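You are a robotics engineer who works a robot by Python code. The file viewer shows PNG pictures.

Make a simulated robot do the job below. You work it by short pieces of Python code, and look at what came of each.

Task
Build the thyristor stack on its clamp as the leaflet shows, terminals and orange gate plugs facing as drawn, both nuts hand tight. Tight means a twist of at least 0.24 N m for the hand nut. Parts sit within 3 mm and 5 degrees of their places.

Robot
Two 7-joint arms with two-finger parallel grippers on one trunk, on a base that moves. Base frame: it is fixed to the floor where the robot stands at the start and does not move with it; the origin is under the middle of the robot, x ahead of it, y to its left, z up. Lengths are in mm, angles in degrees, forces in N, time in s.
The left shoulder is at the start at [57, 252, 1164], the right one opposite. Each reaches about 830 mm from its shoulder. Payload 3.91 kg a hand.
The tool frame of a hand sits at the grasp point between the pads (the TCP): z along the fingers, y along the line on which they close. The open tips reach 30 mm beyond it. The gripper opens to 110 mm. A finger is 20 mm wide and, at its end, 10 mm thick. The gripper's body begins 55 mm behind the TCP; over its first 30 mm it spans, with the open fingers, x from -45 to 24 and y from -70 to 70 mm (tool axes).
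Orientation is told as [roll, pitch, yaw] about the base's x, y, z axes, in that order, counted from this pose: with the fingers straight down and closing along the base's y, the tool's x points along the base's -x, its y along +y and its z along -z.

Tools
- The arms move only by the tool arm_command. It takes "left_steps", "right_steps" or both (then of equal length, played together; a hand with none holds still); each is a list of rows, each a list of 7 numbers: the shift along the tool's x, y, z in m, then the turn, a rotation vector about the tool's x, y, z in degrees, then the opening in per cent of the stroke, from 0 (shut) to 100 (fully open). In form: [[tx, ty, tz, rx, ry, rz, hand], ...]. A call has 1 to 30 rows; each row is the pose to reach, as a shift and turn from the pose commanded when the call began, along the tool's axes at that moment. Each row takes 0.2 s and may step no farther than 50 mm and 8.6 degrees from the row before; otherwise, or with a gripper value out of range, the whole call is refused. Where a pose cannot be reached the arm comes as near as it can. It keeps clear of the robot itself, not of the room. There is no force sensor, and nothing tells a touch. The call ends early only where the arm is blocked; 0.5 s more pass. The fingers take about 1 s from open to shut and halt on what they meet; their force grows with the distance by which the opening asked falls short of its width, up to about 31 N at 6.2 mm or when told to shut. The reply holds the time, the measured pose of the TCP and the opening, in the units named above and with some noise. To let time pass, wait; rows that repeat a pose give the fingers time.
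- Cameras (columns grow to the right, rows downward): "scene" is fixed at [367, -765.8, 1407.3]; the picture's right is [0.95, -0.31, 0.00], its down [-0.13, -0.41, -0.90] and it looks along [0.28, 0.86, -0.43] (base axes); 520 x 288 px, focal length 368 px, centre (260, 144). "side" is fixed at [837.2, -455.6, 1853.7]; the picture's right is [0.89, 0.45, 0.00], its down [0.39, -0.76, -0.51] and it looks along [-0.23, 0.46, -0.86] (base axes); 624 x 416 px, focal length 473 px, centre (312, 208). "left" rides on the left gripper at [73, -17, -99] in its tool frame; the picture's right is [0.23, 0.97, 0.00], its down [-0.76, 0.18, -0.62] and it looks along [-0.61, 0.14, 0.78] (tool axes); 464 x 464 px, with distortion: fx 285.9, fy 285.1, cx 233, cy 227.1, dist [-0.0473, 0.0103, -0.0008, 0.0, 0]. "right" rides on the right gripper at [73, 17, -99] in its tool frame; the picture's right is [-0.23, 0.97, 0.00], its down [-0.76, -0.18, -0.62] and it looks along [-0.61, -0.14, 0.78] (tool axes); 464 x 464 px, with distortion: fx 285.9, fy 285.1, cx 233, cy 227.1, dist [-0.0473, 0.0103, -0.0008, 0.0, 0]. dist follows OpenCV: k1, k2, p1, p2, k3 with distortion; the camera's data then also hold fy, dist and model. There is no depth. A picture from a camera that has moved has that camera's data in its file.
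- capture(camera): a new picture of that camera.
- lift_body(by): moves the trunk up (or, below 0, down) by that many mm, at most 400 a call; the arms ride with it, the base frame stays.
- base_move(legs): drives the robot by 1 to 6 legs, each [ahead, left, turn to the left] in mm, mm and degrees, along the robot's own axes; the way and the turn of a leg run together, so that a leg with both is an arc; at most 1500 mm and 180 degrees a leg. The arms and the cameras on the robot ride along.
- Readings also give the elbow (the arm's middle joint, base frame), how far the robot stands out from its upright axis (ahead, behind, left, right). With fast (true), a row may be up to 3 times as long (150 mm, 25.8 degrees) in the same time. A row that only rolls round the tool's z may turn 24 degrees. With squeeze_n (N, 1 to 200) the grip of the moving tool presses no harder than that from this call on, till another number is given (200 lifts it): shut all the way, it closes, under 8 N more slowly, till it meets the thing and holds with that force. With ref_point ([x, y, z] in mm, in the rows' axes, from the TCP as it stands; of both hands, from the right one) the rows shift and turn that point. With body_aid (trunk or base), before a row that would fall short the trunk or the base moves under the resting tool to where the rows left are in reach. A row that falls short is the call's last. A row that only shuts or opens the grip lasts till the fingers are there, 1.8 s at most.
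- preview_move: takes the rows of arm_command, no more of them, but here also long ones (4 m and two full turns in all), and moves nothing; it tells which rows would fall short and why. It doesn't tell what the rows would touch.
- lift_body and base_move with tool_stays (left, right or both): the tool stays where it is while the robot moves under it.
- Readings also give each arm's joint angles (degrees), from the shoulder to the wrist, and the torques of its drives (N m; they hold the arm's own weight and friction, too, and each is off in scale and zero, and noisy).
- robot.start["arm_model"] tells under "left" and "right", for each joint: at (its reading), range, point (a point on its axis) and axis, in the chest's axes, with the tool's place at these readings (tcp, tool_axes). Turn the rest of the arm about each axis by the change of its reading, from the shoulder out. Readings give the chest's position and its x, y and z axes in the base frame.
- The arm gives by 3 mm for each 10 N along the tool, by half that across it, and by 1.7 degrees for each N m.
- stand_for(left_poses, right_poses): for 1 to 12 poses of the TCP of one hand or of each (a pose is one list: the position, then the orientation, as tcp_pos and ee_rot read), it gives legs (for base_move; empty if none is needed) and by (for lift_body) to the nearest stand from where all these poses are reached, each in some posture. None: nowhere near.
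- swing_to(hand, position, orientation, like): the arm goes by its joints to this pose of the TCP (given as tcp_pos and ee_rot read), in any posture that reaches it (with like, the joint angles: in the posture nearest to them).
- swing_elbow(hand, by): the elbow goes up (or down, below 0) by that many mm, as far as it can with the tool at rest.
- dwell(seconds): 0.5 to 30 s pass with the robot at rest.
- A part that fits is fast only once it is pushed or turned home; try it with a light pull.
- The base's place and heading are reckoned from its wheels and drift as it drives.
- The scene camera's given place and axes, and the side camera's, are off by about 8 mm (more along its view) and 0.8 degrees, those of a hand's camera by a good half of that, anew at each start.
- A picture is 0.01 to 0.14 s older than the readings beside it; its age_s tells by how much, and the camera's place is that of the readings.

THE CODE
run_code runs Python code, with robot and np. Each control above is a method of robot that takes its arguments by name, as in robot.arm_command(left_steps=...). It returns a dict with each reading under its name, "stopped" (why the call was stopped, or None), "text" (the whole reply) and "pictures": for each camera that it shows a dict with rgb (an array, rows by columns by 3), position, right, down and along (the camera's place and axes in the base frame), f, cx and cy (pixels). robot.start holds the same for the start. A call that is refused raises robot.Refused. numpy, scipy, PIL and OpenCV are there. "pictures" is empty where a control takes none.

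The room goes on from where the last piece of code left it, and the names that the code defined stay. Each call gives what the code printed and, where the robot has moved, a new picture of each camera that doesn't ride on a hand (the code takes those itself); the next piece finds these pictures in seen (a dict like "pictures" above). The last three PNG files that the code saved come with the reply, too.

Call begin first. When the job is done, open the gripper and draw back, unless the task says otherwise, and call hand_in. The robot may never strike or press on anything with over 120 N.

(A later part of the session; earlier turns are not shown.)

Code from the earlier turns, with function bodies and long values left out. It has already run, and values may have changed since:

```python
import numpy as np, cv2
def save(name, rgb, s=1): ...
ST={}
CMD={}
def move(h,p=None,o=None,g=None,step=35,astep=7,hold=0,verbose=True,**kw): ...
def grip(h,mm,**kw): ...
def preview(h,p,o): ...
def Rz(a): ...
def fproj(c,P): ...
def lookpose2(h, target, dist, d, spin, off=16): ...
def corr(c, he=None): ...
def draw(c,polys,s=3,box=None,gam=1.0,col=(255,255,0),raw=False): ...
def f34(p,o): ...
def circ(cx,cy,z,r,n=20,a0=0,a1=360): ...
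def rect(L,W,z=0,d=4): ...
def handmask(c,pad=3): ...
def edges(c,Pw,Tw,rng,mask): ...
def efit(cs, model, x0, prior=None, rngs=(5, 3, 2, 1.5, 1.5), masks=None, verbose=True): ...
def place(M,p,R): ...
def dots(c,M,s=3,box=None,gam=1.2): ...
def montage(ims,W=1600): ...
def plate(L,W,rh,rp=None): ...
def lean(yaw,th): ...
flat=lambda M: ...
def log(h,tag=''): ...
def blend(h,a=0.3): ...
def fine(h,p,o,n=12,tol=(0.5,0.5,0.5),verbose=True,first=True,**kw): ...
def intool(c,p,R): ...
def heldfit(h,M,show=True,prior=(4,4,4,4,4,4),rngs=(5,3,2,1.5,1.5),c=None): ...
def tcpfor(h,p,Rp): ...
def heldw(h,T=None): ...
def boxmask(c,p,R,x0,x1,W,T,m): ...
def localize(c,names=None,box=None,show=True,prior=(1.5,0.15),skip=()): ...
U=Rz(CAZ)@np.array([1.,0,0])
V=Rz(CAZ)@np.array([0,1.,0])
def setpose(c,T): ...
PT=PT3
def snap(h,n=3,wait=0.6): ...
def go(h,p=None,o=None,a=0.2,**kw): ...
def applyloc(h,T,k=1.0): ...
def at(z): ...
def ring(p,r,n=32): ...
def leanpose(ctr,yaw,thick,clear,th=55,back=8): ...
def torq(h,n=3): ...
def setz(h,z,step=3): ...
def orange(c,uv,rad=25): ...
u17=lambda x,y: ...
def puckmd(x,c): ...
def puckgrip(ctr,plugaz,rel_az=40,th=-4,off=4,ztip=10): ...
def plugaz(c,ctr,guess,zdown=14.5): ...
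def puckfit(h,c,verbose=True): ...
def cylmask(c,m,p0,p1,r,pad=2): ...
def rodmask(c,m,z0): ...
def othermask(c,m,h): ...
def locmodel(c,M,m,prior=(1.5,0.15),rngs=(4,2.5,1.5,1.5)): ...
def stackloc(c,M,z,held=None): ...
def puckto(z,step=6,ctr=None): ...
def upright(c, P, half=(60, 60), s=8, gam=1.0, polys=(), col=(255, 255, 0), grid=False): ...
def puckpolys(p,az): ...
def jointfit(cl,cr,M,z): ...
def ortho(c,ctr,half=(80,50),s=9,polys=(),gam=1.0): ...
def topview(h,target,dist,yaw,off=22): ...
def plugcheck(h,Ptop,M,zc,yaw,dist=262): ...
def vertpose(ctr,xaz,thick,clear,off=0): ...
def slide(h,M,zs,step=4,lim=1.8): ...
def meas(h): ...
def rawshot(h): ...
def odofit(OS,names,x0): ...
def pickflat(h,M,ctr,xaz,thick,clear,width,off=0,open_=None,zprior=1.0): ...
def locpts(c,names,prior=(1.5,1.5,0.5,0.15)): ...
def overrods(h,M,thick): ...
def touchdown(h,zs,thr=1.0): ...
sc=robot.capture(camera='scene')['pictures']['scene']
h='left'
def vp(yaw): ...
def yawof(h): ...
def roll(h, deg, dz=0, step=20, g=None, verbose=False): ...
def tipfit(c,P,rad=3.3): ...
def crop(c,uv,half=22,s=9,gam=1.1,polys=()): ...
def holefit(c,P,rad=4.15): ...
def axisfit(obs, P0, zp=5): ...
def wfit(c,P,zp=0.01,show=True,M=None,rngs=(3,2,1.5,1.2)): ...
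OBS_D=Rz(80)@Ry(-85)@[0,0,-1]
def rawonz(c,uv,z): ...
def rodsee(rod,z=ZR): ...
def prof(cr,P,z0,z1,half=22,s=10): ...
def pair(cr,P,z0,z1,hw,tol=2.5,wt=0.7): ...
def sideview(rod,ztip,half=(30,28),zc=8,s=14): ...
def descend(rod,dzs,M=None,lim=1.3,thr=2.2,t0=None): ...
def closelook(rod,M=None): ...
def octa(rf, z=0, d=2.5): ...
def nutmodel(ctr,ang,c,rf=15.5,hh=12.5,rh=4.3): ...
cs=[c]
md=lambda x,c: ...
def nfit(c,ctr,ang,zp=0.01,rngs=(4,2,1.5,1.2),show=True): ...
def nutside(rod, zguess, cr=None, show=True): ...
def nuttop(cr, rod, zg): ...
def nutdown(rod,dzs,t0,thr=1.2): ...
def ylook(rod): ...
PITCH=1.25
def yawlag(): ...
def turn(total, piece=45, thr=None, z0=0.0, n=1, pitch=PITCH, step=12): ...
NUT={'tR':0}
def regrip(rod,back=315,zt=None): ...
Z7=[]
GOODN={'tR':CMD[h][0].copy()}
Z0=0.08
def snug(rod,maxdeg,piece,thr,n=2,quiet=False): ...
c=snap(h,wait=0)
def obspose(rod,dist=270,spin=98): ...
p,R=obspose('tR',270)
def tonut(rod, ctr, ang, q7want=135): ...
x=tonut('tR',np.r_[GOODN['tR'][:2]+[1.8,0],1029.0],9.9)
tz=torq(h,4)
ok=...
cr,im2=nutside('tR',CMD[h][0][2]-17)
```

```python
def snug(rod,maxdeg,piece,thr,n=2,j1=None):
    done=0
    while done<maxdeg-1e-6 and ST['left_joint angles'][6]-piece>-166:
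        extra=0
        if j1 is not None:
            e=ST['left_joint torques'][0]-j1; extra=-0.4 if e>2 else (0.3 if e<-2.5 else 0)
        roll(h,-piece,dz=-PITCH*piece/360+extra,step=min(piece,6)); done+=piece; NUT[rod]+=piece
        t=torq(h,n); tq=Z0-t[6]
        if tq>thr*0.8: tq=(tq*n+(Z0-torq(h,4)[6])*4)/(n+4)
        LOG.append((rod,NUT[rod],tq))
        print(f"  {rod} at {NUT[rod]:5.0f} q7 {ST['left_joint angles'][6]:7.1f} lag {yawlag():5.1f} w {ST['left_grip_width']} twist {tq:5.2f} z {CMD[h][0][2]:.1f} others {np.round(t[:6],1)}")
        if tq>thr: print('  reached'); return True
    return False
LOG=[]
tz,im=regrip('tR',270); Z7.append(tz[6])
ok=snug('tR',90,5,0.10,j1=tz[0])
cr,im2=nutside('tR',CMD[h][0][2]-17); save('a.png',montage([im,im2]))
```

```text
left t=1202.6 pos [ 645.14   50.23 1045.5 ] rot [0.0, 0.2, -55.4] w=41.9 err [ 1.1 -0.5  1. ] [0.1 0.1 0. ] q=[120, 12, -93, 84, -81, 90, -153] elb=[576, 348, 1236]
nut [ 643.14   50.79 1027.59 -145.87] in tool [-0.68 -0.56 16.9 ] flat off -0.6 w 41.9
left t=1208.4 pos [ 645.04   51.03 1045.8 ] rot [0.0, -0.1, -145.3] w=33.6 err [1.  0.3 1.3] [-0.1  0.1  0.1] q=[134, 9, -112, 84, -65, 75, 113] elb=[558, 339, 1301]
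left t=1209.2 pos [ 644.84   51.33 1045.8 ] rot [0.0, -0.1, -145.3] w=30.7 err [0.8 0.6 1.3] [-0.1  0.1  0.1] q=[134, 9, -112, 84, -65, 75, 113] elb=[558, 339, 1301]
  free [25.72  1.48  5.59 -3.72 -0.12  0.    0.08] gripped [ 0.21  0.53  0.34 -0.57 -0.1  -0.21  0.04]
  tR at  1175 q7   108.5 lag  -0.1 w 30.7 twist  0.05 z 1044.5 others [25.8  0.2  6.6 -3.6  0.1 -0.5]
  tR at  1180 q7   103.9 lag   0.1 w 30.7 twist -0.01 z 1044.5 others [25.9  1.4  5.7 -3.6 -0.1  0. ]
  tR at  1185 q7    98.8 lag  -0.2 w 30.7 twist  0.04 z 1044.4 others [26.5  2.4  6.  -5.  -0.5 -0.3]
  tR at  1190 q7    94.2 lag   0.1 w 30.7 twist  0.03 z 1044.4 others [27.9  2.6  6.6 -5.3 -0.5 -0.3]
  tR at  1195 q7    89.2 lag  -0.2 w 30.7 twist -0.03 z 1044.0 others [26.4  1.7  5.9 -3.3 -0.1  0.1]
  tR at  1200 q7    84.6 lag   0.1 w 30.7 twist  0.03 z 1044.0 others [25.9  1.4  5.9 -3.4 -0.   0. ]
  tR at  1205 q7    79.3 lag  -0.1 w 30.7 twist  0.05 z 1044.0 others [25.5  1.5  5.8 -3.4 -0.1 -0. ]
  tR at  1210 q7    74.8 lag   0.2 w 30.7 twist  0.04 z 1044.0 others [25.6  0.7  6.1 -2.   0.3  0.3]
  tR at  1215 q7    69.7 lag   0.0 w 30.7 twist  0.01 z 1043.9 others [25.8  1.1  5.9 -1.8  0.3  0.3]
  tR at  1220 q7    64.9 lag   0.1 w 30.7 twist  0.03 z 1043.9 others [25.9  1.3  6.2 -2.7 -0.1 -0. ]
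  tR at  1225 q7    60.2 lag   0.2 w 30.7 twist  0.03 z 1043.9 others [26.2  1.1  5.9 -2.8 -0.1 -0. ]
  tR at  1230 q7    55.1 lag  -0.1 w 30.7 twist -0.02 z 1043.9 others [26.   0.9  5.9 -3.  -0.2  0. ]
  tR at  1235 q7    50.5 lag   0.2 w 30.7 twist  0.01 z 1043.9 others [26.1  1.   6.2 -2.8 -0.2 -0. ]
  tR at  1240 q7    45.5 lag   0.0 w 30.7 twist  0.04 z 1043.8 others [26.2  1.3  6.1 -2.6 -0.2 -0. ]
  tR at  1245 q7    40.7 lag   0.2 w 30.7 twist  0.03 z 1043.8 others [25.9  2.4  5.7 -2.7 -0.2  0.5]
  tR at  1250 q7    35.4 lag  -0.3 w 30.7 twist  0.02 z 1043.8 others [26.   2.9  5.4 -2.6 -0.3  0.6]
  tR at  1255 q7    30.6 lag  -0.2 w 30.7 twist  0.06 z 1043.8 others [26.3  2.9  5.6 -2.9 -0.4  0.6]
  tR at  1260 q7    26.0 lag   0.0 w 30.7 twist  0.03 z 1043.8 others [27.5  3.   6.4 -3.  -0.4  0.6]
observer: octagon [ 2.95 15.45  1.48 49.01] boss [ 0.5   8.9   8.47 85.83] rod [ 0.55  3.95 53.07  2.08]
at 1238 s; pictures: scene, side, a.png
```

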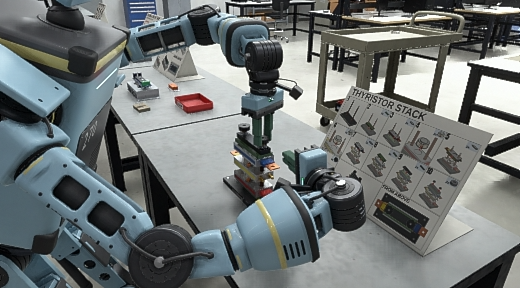

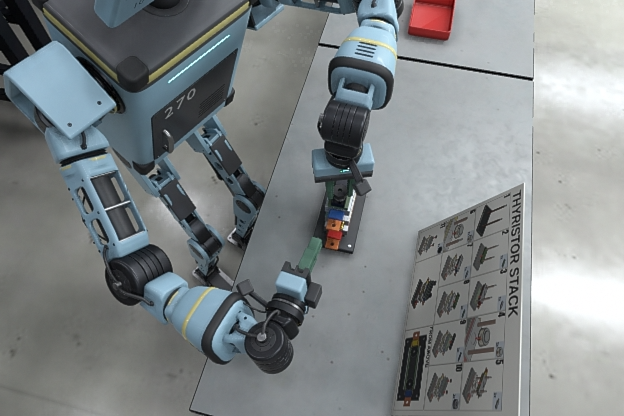

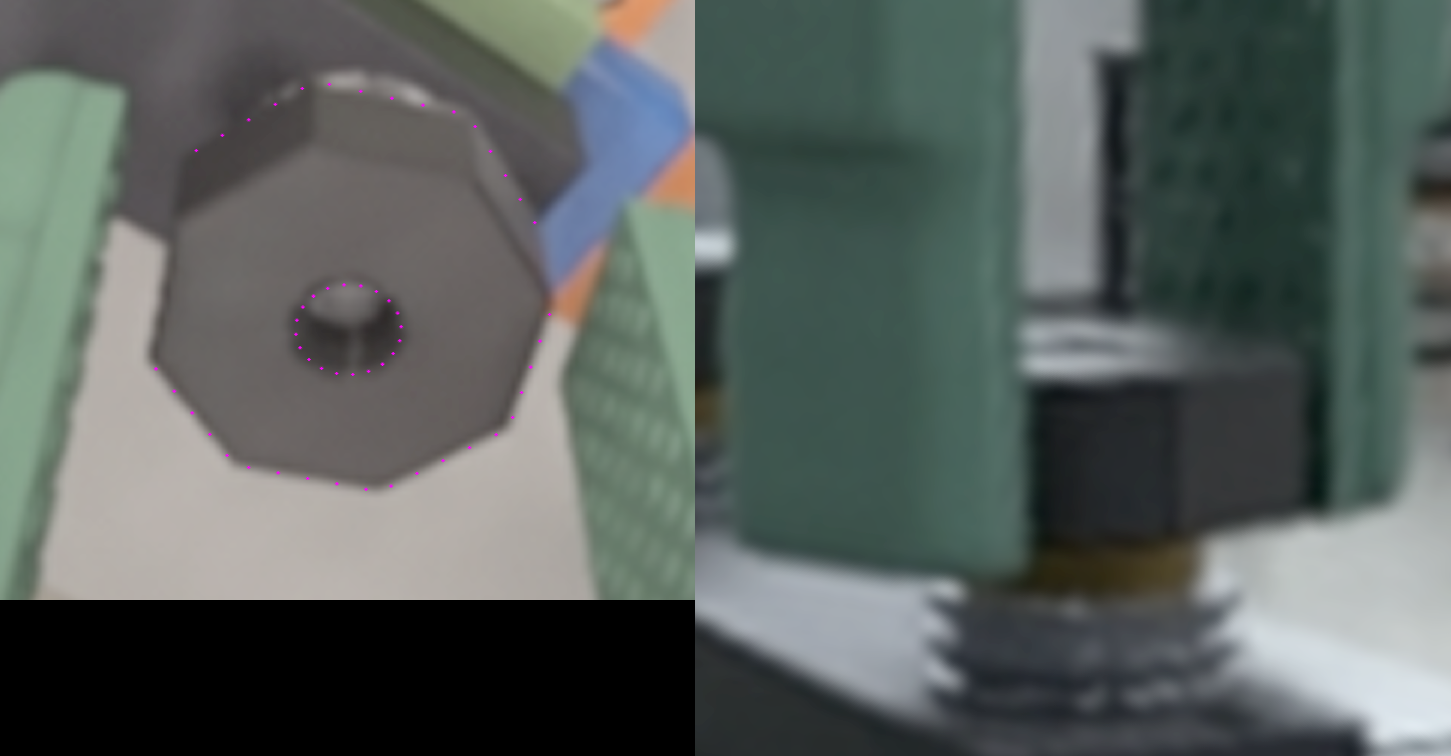

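```python
cr0=cr
ok=snug('tR',90,5,0.10,j1=tz[0]+0.5)
cr,im2=nutside('tR',CMD[h][0][2]-17); save('a.png',im2)
save('b.png',montage([upright(k,at(985),(70,60),5.5,1.2) for k in (cr0,cr)]))
```

```text
tR at  1265 q7    21.2 lag   0.2 w 30.7 twist  0.04 z 1043.8 others [26.6  2.9  5.9 -2.9 -0.3  0.5]
  tR at  1270 q7    16.0 lag  -0.1 w 30.7 twist  0.01 z 1043.7 others [26.2  2.8  5.6 -2.6 -0.3  0.5]
  tR at  1275 q7    11.2 lag   0.0 w 30.7 twist  0.01 z 1043.7 others [25.9  3.   5.6 -2.4 -0.3  0.6]
  tR at  1280 q7     6.3 lag   0.2 w 30.7 twist  0.07 z 1043.7 others [26.3  2.7  5.8 -2.3 -0.3  0.5]
  tR at  1285 q7     1.1 lag  -0.1 w 30.7 twist  0.04 z 1043.7 others [26.1  2.9  5.7 -2.3 -0.4  0.6]
  tR at  1290 q7    -3.6 lag   0.1 w 30.7 twist  0.04 z 1043.7 others [26.3  2.8  5.4 -2.6 -0.4  0.5]
  tR at  1295 q7    -8.7 lag  -0.1 w 30.7 twist  0.05 z 1043.7 others [26.5  2.9  5.7 -2.5 -0.4  0.6]
  tR at  1300 q7   -13.4 lag   0.1 w 30.7 twist  0.01 z 1043.6 others [26.5  3.   5.7 -2.4 -0.3  0.6]
  tR at  1305 q7   -18.6 lag  -0.2 w 30.7 twist  0.00 z 1043.6 others [26.   2.6  5.8 -2.3 -0.4  0.6]
  tR at  1310 q7   -23.4 lag  -0.1 w 30.7 twist  0.05 z 1043.6 others [26.7  3.   5.9 -3.1 -0.7  0.3]
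  tR at  1315 q7   -28.6 lag  -0.3 w 30.7 twist  0.05 z 1043.6 others [26.8  2.8  5.9 -3.3 -0.8  0.2]
  tR at  1320 q7   -33.5 lag  -0.1 w 30.7 twist  0.06 z 1043.6 others [27.   2.8  6.2 -2.9 -0.8  0.3]
  tR at  1325 q7   -38.2 lag  -0.1 w 30.7 twist  0.03 z 1043.6 others [26.9  3.1  5.9 -3.  -0.8  0.3]
  tR at  1330 q7   -43.0 lag   0.1 w 30.7 twist  0.07 z 1043.5 others [26.5  2.9  5.8 -3.  -0.7  0.4]
  tR at  1335 q7   -48.2 lag  -0.1 w 30.7 twist  0.06 z 1043.5 others [26.9  2.6  6.1 -2.7 -0.7  0.3]
  tR at  1340 q7   -52.9 lag   0.0 w 30.7 twist  0.07 z 1043.5 others [26.8  2.7  6.  -2.7 -0.6  0.2]
  tR at  1345 q7   -58.0 lag  -0.1 w 30.7 twist  0.05 z 1043.5 others [26.8  3.4  5.5 -2.8 -0.8  0.6]
  tR at  1350 q7   -62.7 lag   0.1 w 30.7 twist  0.06 z 1043.5 others [26.9  2.6  5.8 -2.7 -0.7  0.3]
observer: octagon [-2.1  16.1  31.82  6.31] boss [  0.35   8.95 112.02   7.26] rod [ 0.75  4.25  0.85 29.9 ]
at 1265 s; pictures: scene, side, a.png, b.png
```

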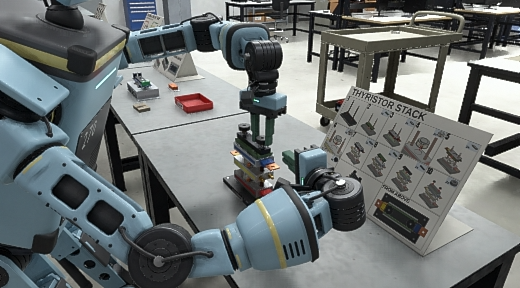

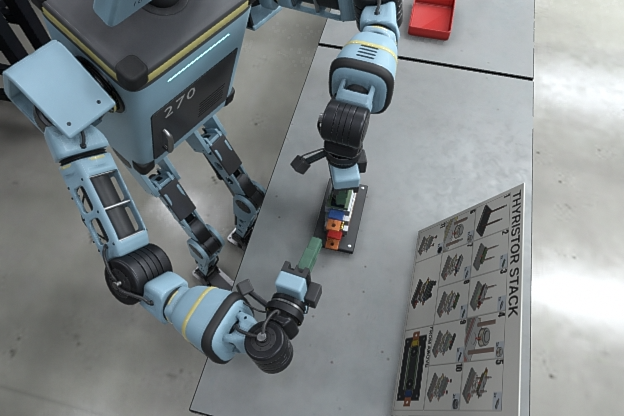

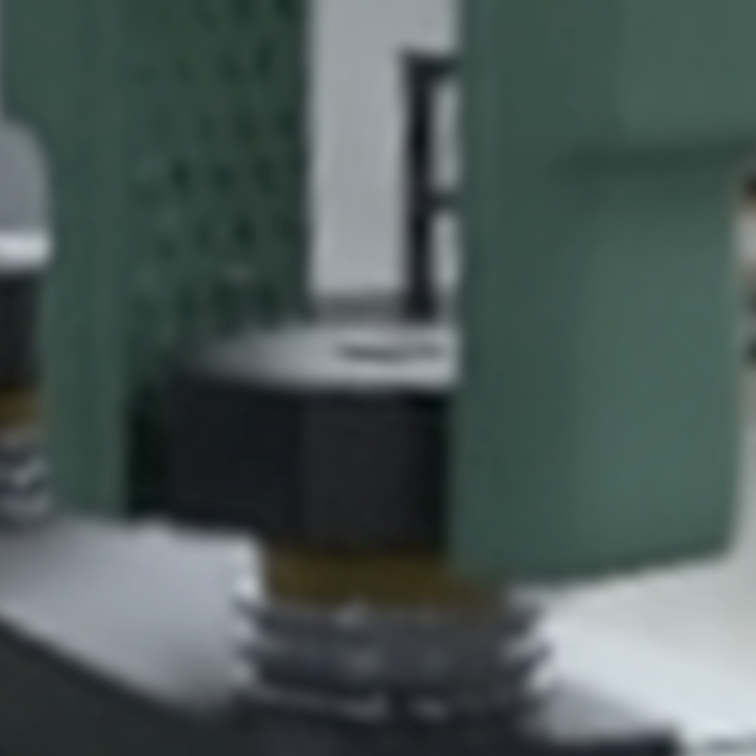

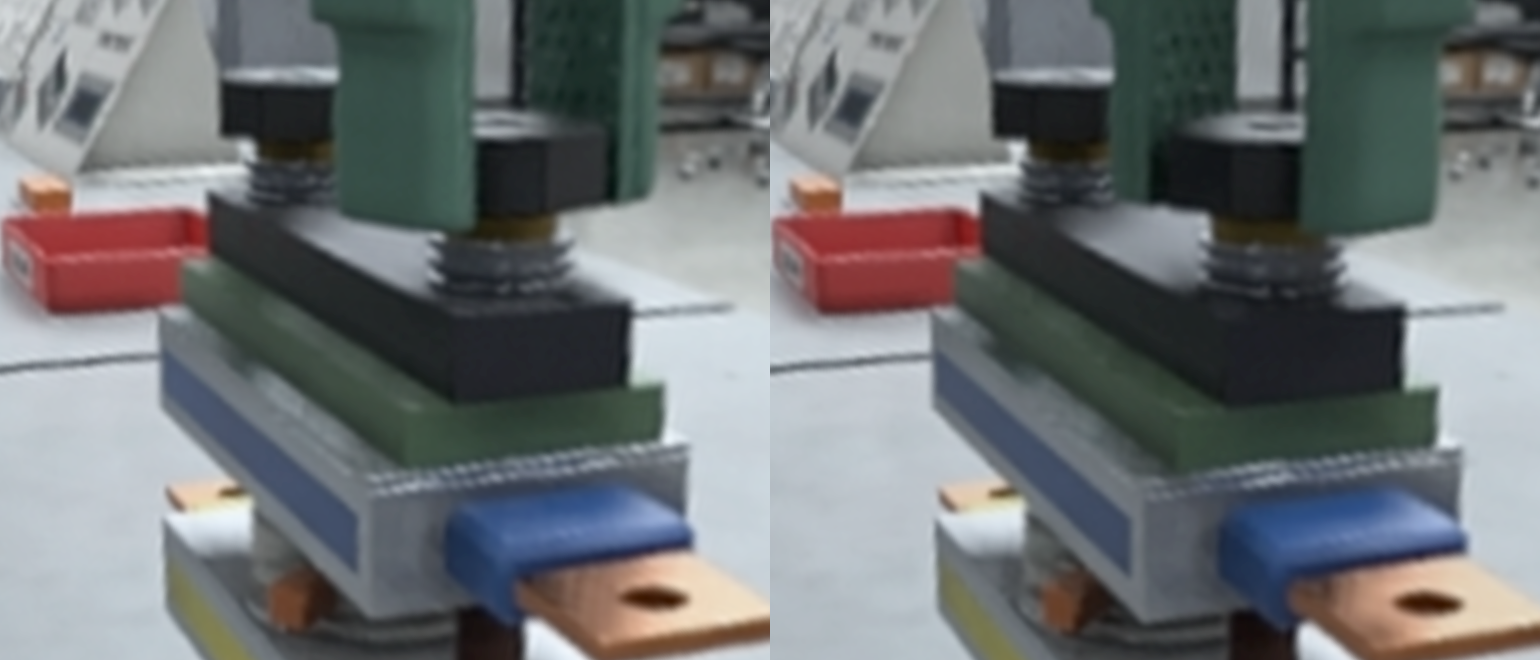

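```python
def avgfixed(cam,n=6): return np.mean([robot.capture(camera=cam)['pictures'][cam]['rgb'].astype(np.float32) for i in range(n)],0)
now=avgfixed('side'); old=cs['rgb'].astype(np.float32) if isinstance(cs,dict) else None
print(type(cs), type(sc))
nsc=avgfixed('scene')
def z8(a,b): return cv2.resize(np.clip(a,0,255).astype(np.uint8)[b[1]:b[3],b[0]:b[2]],None,fx=9,fy=9,interpolation=cv2.INTER_CUBIC)
save('a.png',montage([z8(sc['rgb'],(235,180,305,225)),z8(nsc,(235,180,305,225)),z8(now,(300,215,370,260))]))
SIDE_REF=now
c=snap(h,wait=0); print(ST['chest position'])
```

```text
<class 'list'> <class 'dict'>
[179.5, 130.5, 1197.0]
at 1265 s; pictures: a.png
```

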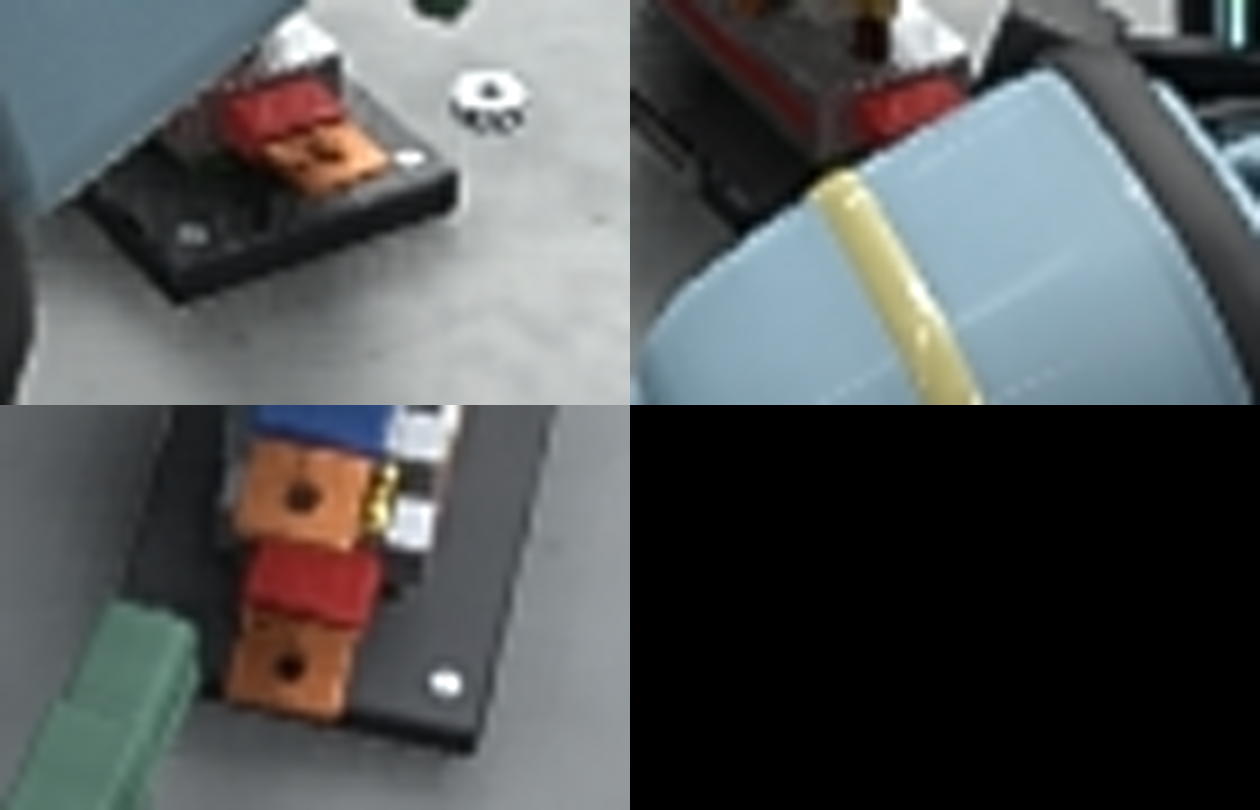

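```python
st=robot.start['pictures']['side']['rgb'].astype(np.float32)
def shift(a,b,box):
    x0,y0,x1,y1=[int(v) for v in box]; A=a[y0:y1,x0:x1].mean(2).astype(np.float32); B=b[y0-3:y1+3,x0-3:x1+3].mean(2).astype(np.float32)
    W=np.array([[1,0,3],[0,1,3]],np.float32)
    try: cc,W=cv2.findTransformECC(A,B,W,cv2.MOTION_TRANSLATION,(3,100,1e-6),None,3)
    except Exception as e: return None
    return np.round(W[:,2]-3,2),round(cc,3)
print('base corner, start vs now',shift(st,now,(345,240,358,258)),'leaflet',shift(st,now,(400,300,440,340)))
for nm,Pp in [('screw FR',PT['sFR']),('screw BR',PT['sBR']),('screw FL',PT['sFL']),('red term',at(880)-100*V),('blue term',at(968)-100*V),('yellow term',at(922)+100*V),('left nut',PT['tL']-12*U),('leaflet',np.array([860,-80,850.]))]:
    uv=fproj(corr(cr),Pp)[0]
    if 14<uv[0]<450 and 14<uv[1]<450: print(nm,np.round(uv),shift(cr0['rgb'].astype(np.float32),cr['rgb'].astype(np.float32),(uv[0]-9,uv[1]-9,uv[0]+9,uv[1]+9)))
save('a.png',montage([z8(st,(300,215,370,260)),z8(now,(300,215,370,260))])); save('b.png',draw(cr,[PT['sFR'],PT['sBR']],2.4,(0,0,464,330),1.3))
```

```text
base corner, start vs now (array([-0.03,  0.  ], dtype=float32), 0.995) leaflet (array([ 0.06, -0.09], dtype=float32), 0.984)
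screw BR [ 63. 197.] (array([-0.14,  0.33], dtype=float32), 0.995)
screw FL [89. 63.] (array([0.02, 0.39], dtype=float32), 0.995)
red term [ 54. 172.] (array([-0.18,  0.46], dtype=float32), 0.989)
blue term [152. 159.] (array([-0.57,  1.08], dtype=float32), 0.941)
yellow term [153.  80.] (array([0.06, 0.45], dtype=float32), 0.997)
left nut [225.  71.] (array([-0.03,  0.42], dtype=float32), 0.996)
leaflet [ 81. 393.] (array([ 2.86, -0.37], dtype=float32), 0.999)
at 1265 s; pictures: a.png, b.png
```

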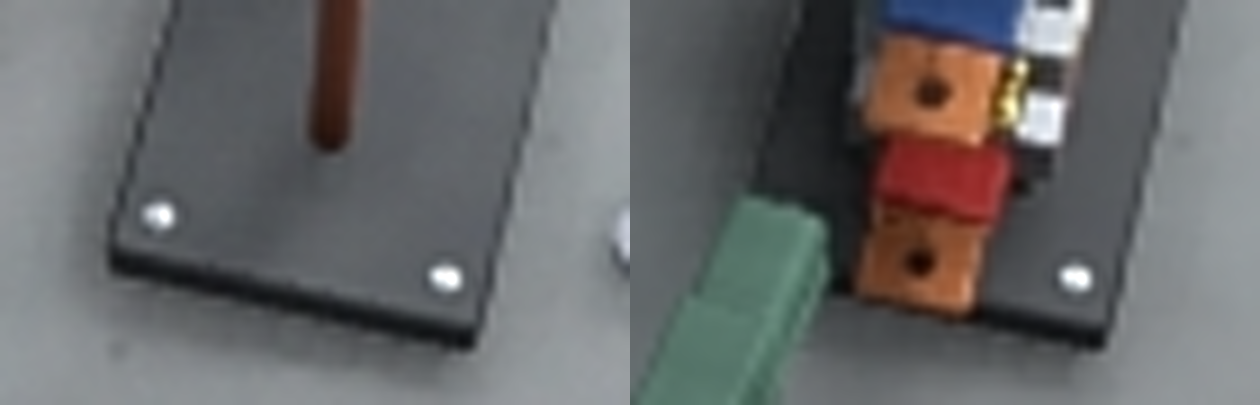

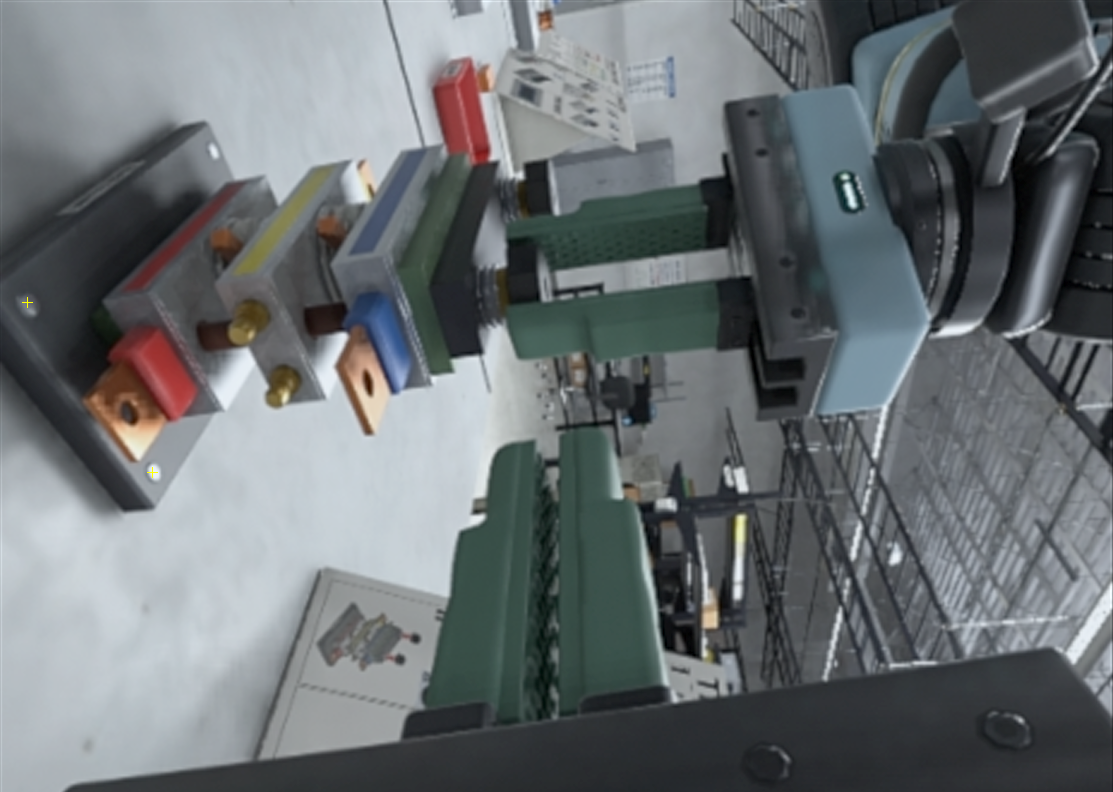

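```python
def leave(rod):
    grip(h,42); c=snap(h); x,tn,ra,im=nfit(c,CMD[h][0]-[0,0,16.3],yawof(h))
    NPOS[rod]=(np.r_[CMD[h][0][:2],x[2]],yawof(h)+ra*0.5)
    move(h,CMD[h][0]*[1,1,0]+[0,0,1086],CMD[h][1],step=8)
NPOS={'tL':(np.r_[GOODN['tL'][:2],1029.0],-53.7)}
leave('tR')
x=tonut('tL',*NPOS['tL'],q7want=125)
```

```text
left t=1265.9 pos [ 643.84   51.43 1043.8 ] rot [0.1, 0.1, 34.7] w=41.9 err [-0.2  0.7  0.3] [0.1 0.1 0.1] q=[122, 12, -97, 84, -79, 87, -63] elb=[574, 349, 1249]
nut [ 643.12   49.86 1027.17 -325.49] in tool [ 1.19 -0.19 16.3 ] flat off -0.2 w 41.9
left t=1268.1 pos [ 643.24   52.33 1087.2 ] rot [0.0, 0.2, 34.8] w=41.9 err [-0.8  1.6  1.2] [-0.1  0.1  0.2] q=[127, 11, -95, 82, -75, 90, -64] elb=[570, 346, 1272]
left t=1271.7 pos [ 620.65  145.98 1086.  ] rot [0.1, 0.2, -144.0] w=41.9 err [-0.8  1.8  0. ] [-0.  -0.2 -0.2] q=[144, 24, -115, 102, -63, 75, 115] elb=[538, 432, 1343]
left t=1273.0 pos [ 621.55  145.49 1067.6 ] rot [0.0, 0.2, -144.0] w=41.9 err [0.1 1.3 1.6] [ 0.1 -0.1 -0.1] q=[142, 24, -116, 103, -65, 73, 116] elb=[540, 426, 1338]
nut [ 621.66  143.95 1029.    -54.78] in tool [-0.07  0.29 37.  ] flat off -1.0 w 41.9
left t=1274.6 pos [ 621.96  143.59 1056.  ] rot [0.0, 0.2, -144.5] w=41.9 err [ 0.3 -0.4  2. ] [ 0.1 -0.1  0.1] q=[141, 23, -118, 103, -66, 71, 115] elb=[542, 426, 1333]
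nut [ 621.86  145.56 1029.    -54.89] in tool [ 1.07 -1.2  25.  ] flat off -0.4 w 41.9
left t=1276.1 pos [ 622.95  145.69 1047.  ] rot [0.0, 0.1, -144.5] w=41.9 err [1.1 0.6 1.5] [ 0.  -0.   0.3] q=[140, 23, -118, 103, -66, 70, 116] elb=[544, 427, 1328]
nut [ 621.52  145.75 1029.    -55.02] in tool [ 0.14 -0.71 16.5 ] flat off -0.3 w 41.9
nut [ 621.57  145.85 1029.12  -54.98] in tool [ 0.23 -0.76 16.38] flat off -0.3 w 41.9
observer: octagon [-2.45 17.25 17.55  6.5 ] boss [-0.6   8.9  70.82 23.86] rod [ 2.95  4.25  0.8  13.12]
at 1277 s; pictures: scene, side, a.png
```

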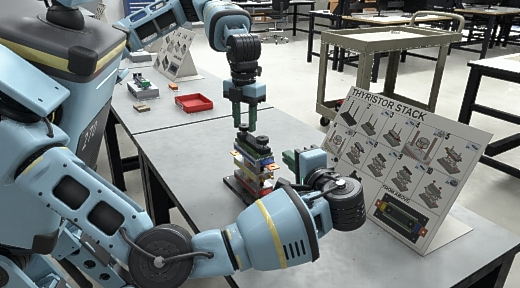

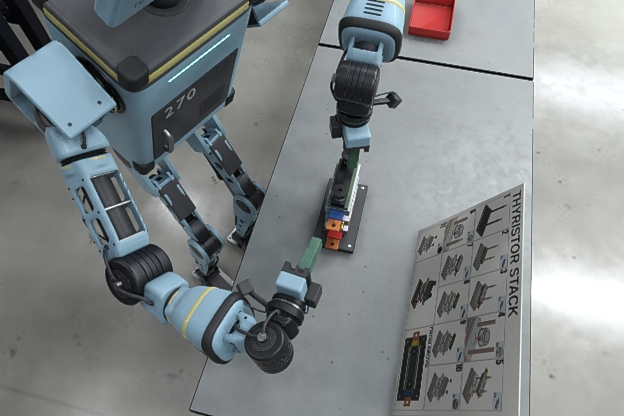

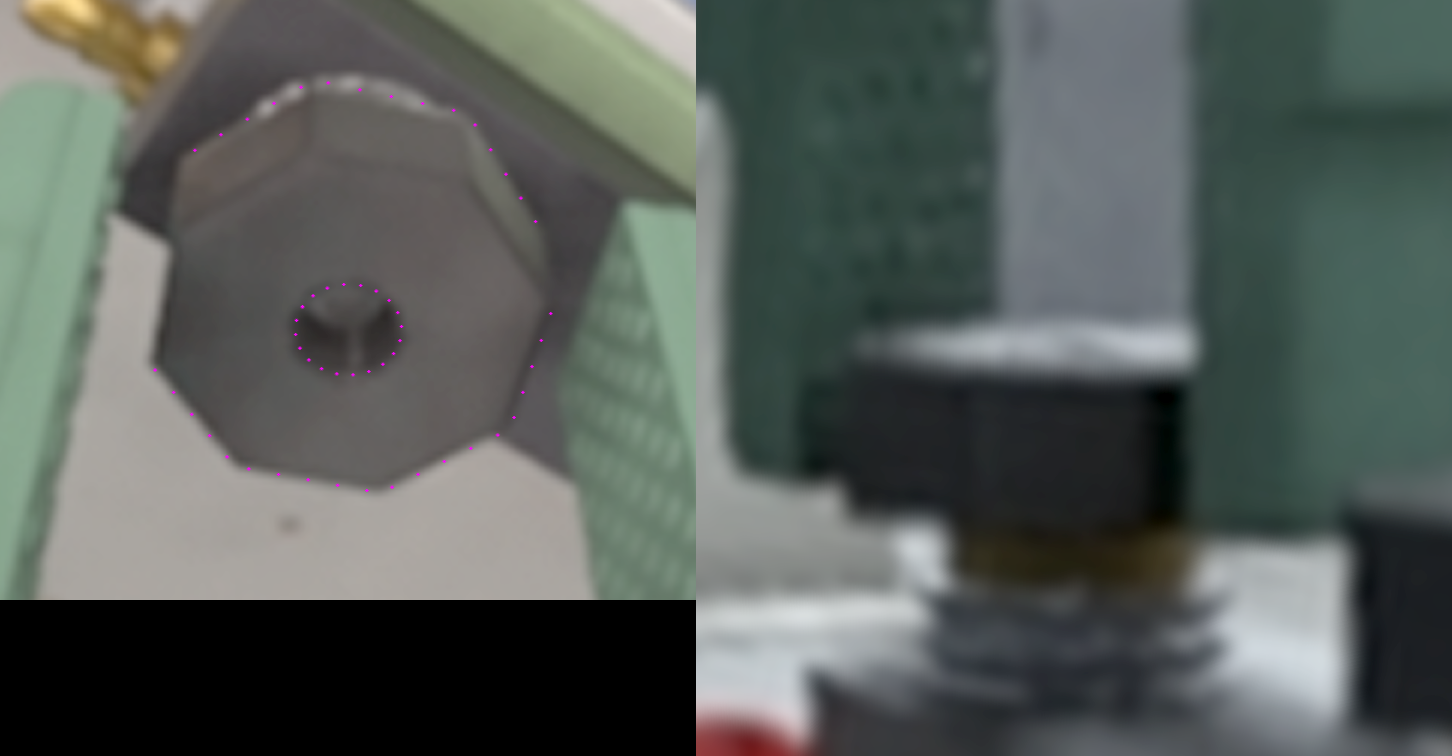

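```python
move(h,CMD[h][0]-0.35*CMD[h][1][:,1]-[0,0,0.7],CMD[h][1],verbose=False)
tz=torq(h,4); Z7.append(tz[6]); grip(h,34); grip(h,0); print(tz,torq(h,2)-tz)
cr0=snap('right',n=4,wait=0)
ok=snug('tL',180,5,0.12,j1=tz[0]+0.5)
cr=snap('right',n=4,wait=0)
save('b.png',montage([upright(k,at(985),(70,60),5.5,1.2) for k in (cr0,cr)]))
```

```text
left t=1280.0 pos [ 621.75  145.99 1045.4 ] rot [0.1, 0.2, -144.8] w=33.2 err [0.2 0.6 0.6] [-0.  -0.1 -0. ] q=[140, 23, -118, 104, -67, 70, 116] elb=[544, 427, 1328]
left t=1280.8 pos [ 622.05  145.59 1045.4 ] rot [0.2, 0.2, -144.9] w=30.5 err [0.5 0.2 0.6] [-0.1 -0.2 -0.1] q=[140, 23, -118, 104, -67, 70, 116] elb=[544, 427, 1328]
[23.48 -0.32  5.72 -3.61 -0.1   0.03  0.07] [-0.09  0.04 -0.28 -0.03 -0.02  0.05 -0.02]
  tL at  1175 q7   111.1 lag   0.4 w 30.5 twist  0.01 z 1044.8 others [23.5 -0.3  5.9 -3.7 -0.1  0. ]
  tL at  1180 q7   106.1 lag   0.1 w 30.5 twist  0.04 z 1044.8 others [23.7  0.3  5.3 -3.8 -0.4  0.5]
  tL at  1185 q7   101.3 lag  -0.1 w 30.5 twist  0.07 z 1044.7 others [23.3  0.6  5.4 -2.6  0.   0.6]
  tL at  1190 q7    96.7 lag   0.3 w 30.5 twist  0.04 z 1044.7 others [23.2  0.6  5.1 -2.1  0.1  0.6]
  tL at  1195 q7    91.6 lag  -0.0 w 30.5 twist  0.06 z 1044.7 others [23.6  0.6  5.5 -3.3 -0.3  0.5]
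  tL at  1200 q7    87.1 lag   0.2 w 30.5 twist  0.04 z 1044.7 others [23.8  0.7  5.3 -3.4 -0.4  0.4]
  tL at  1205 q7    81.4 lag  -0.2 w 30.5 twist  0.02 z 1044.7 others [25.2  0.5  5.6 -3.8 -0.3  0.5]
  tL at  1210 q7    76.9 lag   0.2 w 30.5 twist  0.06 z 1044.7 others [24.5  0.8  5.4 -3.   0.   0.8]
  tL at  1215 q7    71.9 lag  -0.1 w 30.5 twist  0.00 z 1044.6 others [24.9  1.2  6.1 -2.7 -0.1  0.8]
  tL at  1220 q7    67.4 lag   0.2 w 30.5 twist  0.05 z 1044.6 others [24.7  0.7  5.7 -2.6 -0.1  0.7]
  tL at  1225 q7    62.4 lag  -0.1 w 30.5 twist  0.07 z 1044.6 others [24.9  1.3  5.9 -2.4 -0.   0.9]
  tL at  1230 q7    57.4 lag  -0.1 w 30.5 twist  0.03 z 1044.6 others [25.1  1.2  6.1 -2.6 -0.   0.8]
  tL at  1235 q7    52.8 lag   0.2 w 30.5 twist  0.04 z 1044.6 others [24.7  1.1  6.  -2.3  0.1  0.8]
  tL at  1240 q7    47.7 lag  -0.1 w 30.5 twist  0.03 z 1044.6 others [24.5  1.1  5.8 -2.2 -0.   0.8]
  tL at  1245 q7    43.1 lag   0.2 w 30.5 twist  0.06 z 1044.5 others [24.7  1.   5.9 -2.2  0.   0.7]
  tL at  1250 q7    38.1 lag  -0.0 w 30.5 twist  0.05 z 1044.5 others [24.8  0.8  6.2 -2.1 -0.   0.8]
  tL at  1255 q7    33.4 lag   0.2 w 30.5 twist  0.02 z 1044.5 others [24.6  1.8  5.8 -2.6 -0.1  1.2]
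  tL at  1260 q7    28.3 lag  -0.1 w 30.5 twist  0.02 z 1044.5 others [24.8  1.5  5.7 -2.1 -0.1  1.1]
  tL at  1265 q7    23.4 lag  -0.1 w 30.5 twist  0.04 z 1044.5 others [25.3  2.2  5.8 -3.5 -0.5  1. ]
  tL at  1270 q7    18.7 lag   0.2 w 30.5 twist  0.01 z 1044.5 others [25.5  2.1  5.7 -3.6 -0.7  1. ]
  tL at  1275 q7    13.6 lag  -0.2 w 30.5 twist  0.04 z 1044.4 others [25.7  1.7  6.  -3.2 -0.6  0.9]
  tL at  1280 q7     8.8 lag  -0.1 w 30.5 twist  0.06 z 1044.4 others [25.3  2.1  6.1 -3.2 -0.5  0.9]
  tL at  1285 q7     4.1 lag   0.2 w 30.5 twist  0.07 z 1044.4 others [25.1  2.8  6.1 -3.  -0.5  1. ]
  tL at  1290 q7    -1.0 lag  -0.0 w 30.5 twist  0.07 z 1044.4 others [25.8  2.5  5.7 -3.1 -0.6  1. ]
  tL at  1295 q7    -5.7 lag   0.2 w 30.5 twist  0.06 z 1044.4 others [26.   2.3  6.  -3.2 -0.6  0.9]
  tL at  1300 q7   -10.8 lag  -0.0 w 30.5 twist  0.04 z 1044.3 others [25.4  2.2  5.9 -3.1 -0.6  0.9]
  tL at  1305 q7   -15.5 lag   0.1 w 30.5 twist  0.01 z 1044.3 others [25.5  2.1  5.9 -2.7 -0.6  1. ]
  tL at  1310 q7   -20.6 lag  -0.2 w 30.5 twist  0.07 z 1044.3 others [25.6  1.5  6.9 -2.3 -0.5  0.6]
  tL at  1315 q7   -25.5 lag  -0.0 w 30.5 twist  0.08 z 1044.3 others [25.7  2.   6.2 -2.3 -0.5  0.9]
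  tL at  1320 q7   -30.1 lag   0.2 w 30.5 twist  0.05 z 1044.3 others [25.   2.2  6.  -2.4 -0.5  0.9]
  tL at  1325 q7   -35.8 lag  -0.0 w 30.5 twist  0.06 z 1044.3 others [25.8  2.4  6.2 -3.8 -1.1  0.7]
  tL at  1330 q7   -40.5 lag   0.1 w 30.5 twist  0.07 z 1044.2 others [25.4  2.3  6.  -2.6 -0.6  1. ]
  tL at  1335 q7   -45.3 lag   0.2 w 30.5 twist  0.07 z 1044.2 others [25.9  2.6  6.3 -3.7 -1.   0.8]
  tL at  1340 q7   -50.5 lag  -0.1 w 30.5 twist  0.06 z 1044.2 others [25.9  2.4  6.5 -3.6 -1.   0.7]
  tL at  1345 q7   -55.3 lag  -0.0 w 30.5 twist  0.03 z 1044.2 others [25.9  2.4  6.1 -3.4 -0.9  0.7]
  tL at  1350 q7   -60.0 lag   0.2 w 30.5 twist  0.09 z 1043.8 others [25.5  2.2  6.1 -2.2 -0.5  0.9]
at 1339 s; pictures: scene, side, b.png
```

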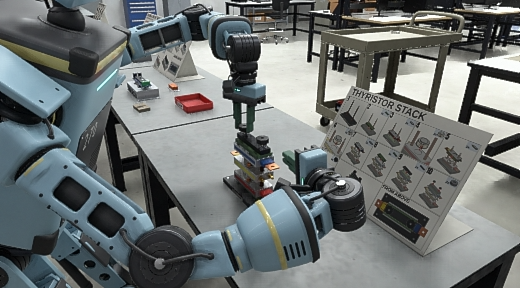

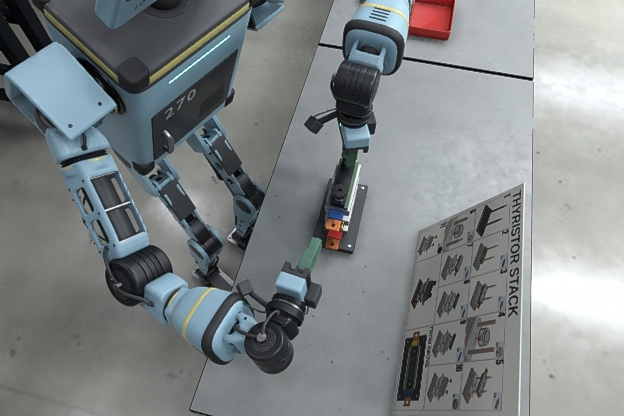

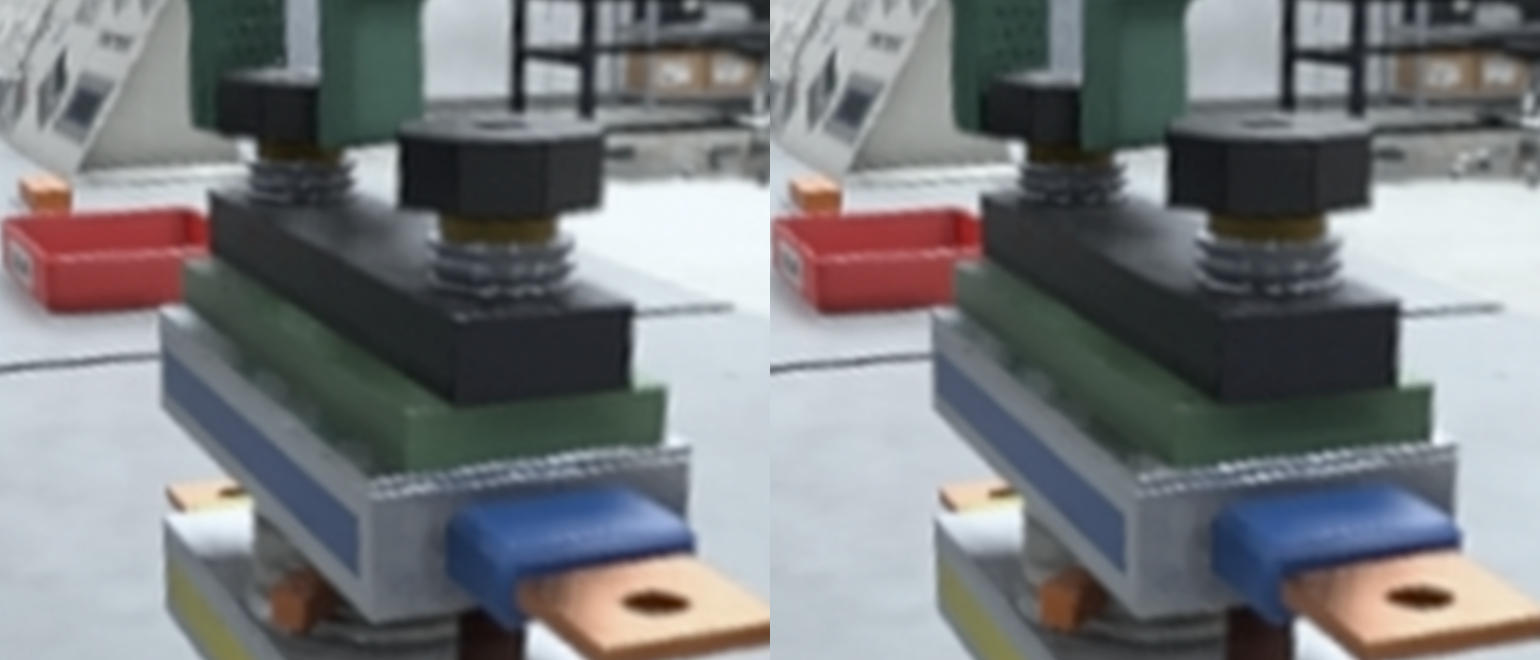

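```python
ok=snug('tL',90,5,0.17,j1=tz[0]+0.8)
cr=snap('right',n=4,wait=0)
save('b.png',montage([upright(k,at(985),(70,60),5.5,1.2) for k in (cr0,cr)]))
```

```text
tL at  1355 q7   -65.2 lag  -0.0 w 30.5 twist  0.08 z 1043.8 others [26.   1.5  6.8 -3.1 -0.9  0.3]
  tL at  1360 q7   -70.0 lag  -0.0 w 30.5 twist  0.12 z 1043.7 others [25.7  1.3  6.7 -3.1 -0.9  0.3]
  tL at  1365 q7   -74.8 lag   0.2 w 30.5 twist  0.03 z 1043.7 others [26.   2.3  6.4 -3.  -1.   0.7]
  tL at  1370 q7   -80.2 lag  -0.2 w 30.5 twist  0.07 z 1043.7 others [24.8  2.2  5.9 -3.1 -1.   0.7]
  tL at  1375 q7   -84.8 lag   0.2 w 30.5 twist  0.09 z 1043.7 others [26.1  2.9  6.5 -3.9 -1.   0.8]
  tL at  1380 q7   -89.9 lag  -0.1 w 30.5 twist  0.09 z 1043.7 others [25.4  2.2  6.3 -2.7 -0.4  0.9]
  tL at  1385 q7   -94.7 lag   0.1 w 30.5 twist  0.05 z 1043.7 others [25.8  1.5  6.9 -3.  -0.7  0.2]
  tL at  1390 q7   -99.9 lag  -0.1 w 30.5 twist  0.04 z 1043.6 others [25.7  1.5  6.9 -3.1 -0.7  0.3]
  tL at  1395 q7  -104.8 lag  -0.1 w 30.5 twist  0.06 z 1043.6 others [24.6  1.1  6.1 -3.1 -0.8  0.3]
  tL at  1400 q7  -109.6 lag  -0.0 w 30.5 twist  0.03 z 1043.6 others [24.6  0.7  6.3 -3.  -0.8  0.3]
  tL at  1405 q7  -114.3 lag   0.2 w 30.5 twist  0.04 z 1043.6 others [24.8  0.9  6.5 -2.8 -0.8  0.2]
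  tL at  1410 q7  -119.7 lag  -0.0 w 30.5 twist  0.04 z 1043.6 others [25.6  1.7  7.1 -3.  -0.8  0.4]
  tL at  1415 q7  -124.4 lag   0.2 w 30.5 twist  0.07 z 1043.5 others [25.8  1.2  6.8 -3.1 -0.8  0.3]
  tL at  1420 q7  -129.6 lag  -0.1 w 30.5 twist  0.09 z 1043.5 others [25.9  1.3  7.  -2.9 -0.8  0.3]
  tL at  1425 q7  -134.3 lag   0.2 w 30.5 twist  0.09 z 1043.5 others [25.8  0.7  6.7 -3.  -0.8  0.3]
  tL at  1430 q7  -139.4 lag  -0.0 w 30.5 twist  0.04 z 1043.5 others [24.5  0.2  6.3 -2.2 -0.6 -0.1]
  tL at  1435 q7  -144.1 lag   0.3 w 30.5 twist  0.10 z 1043.5 others [24.8 -0.1  6.8 -2.3 -0.7 -0.1]
  tL at  1440 q7  -149.1 lag  -0.0 w 30.5 twist  0.05 z 1043.5 others [24.7 -0.1  6.9 -2.6 -0.6 -0.2]
at 1366 s; pictures: scene, side, b.png
```

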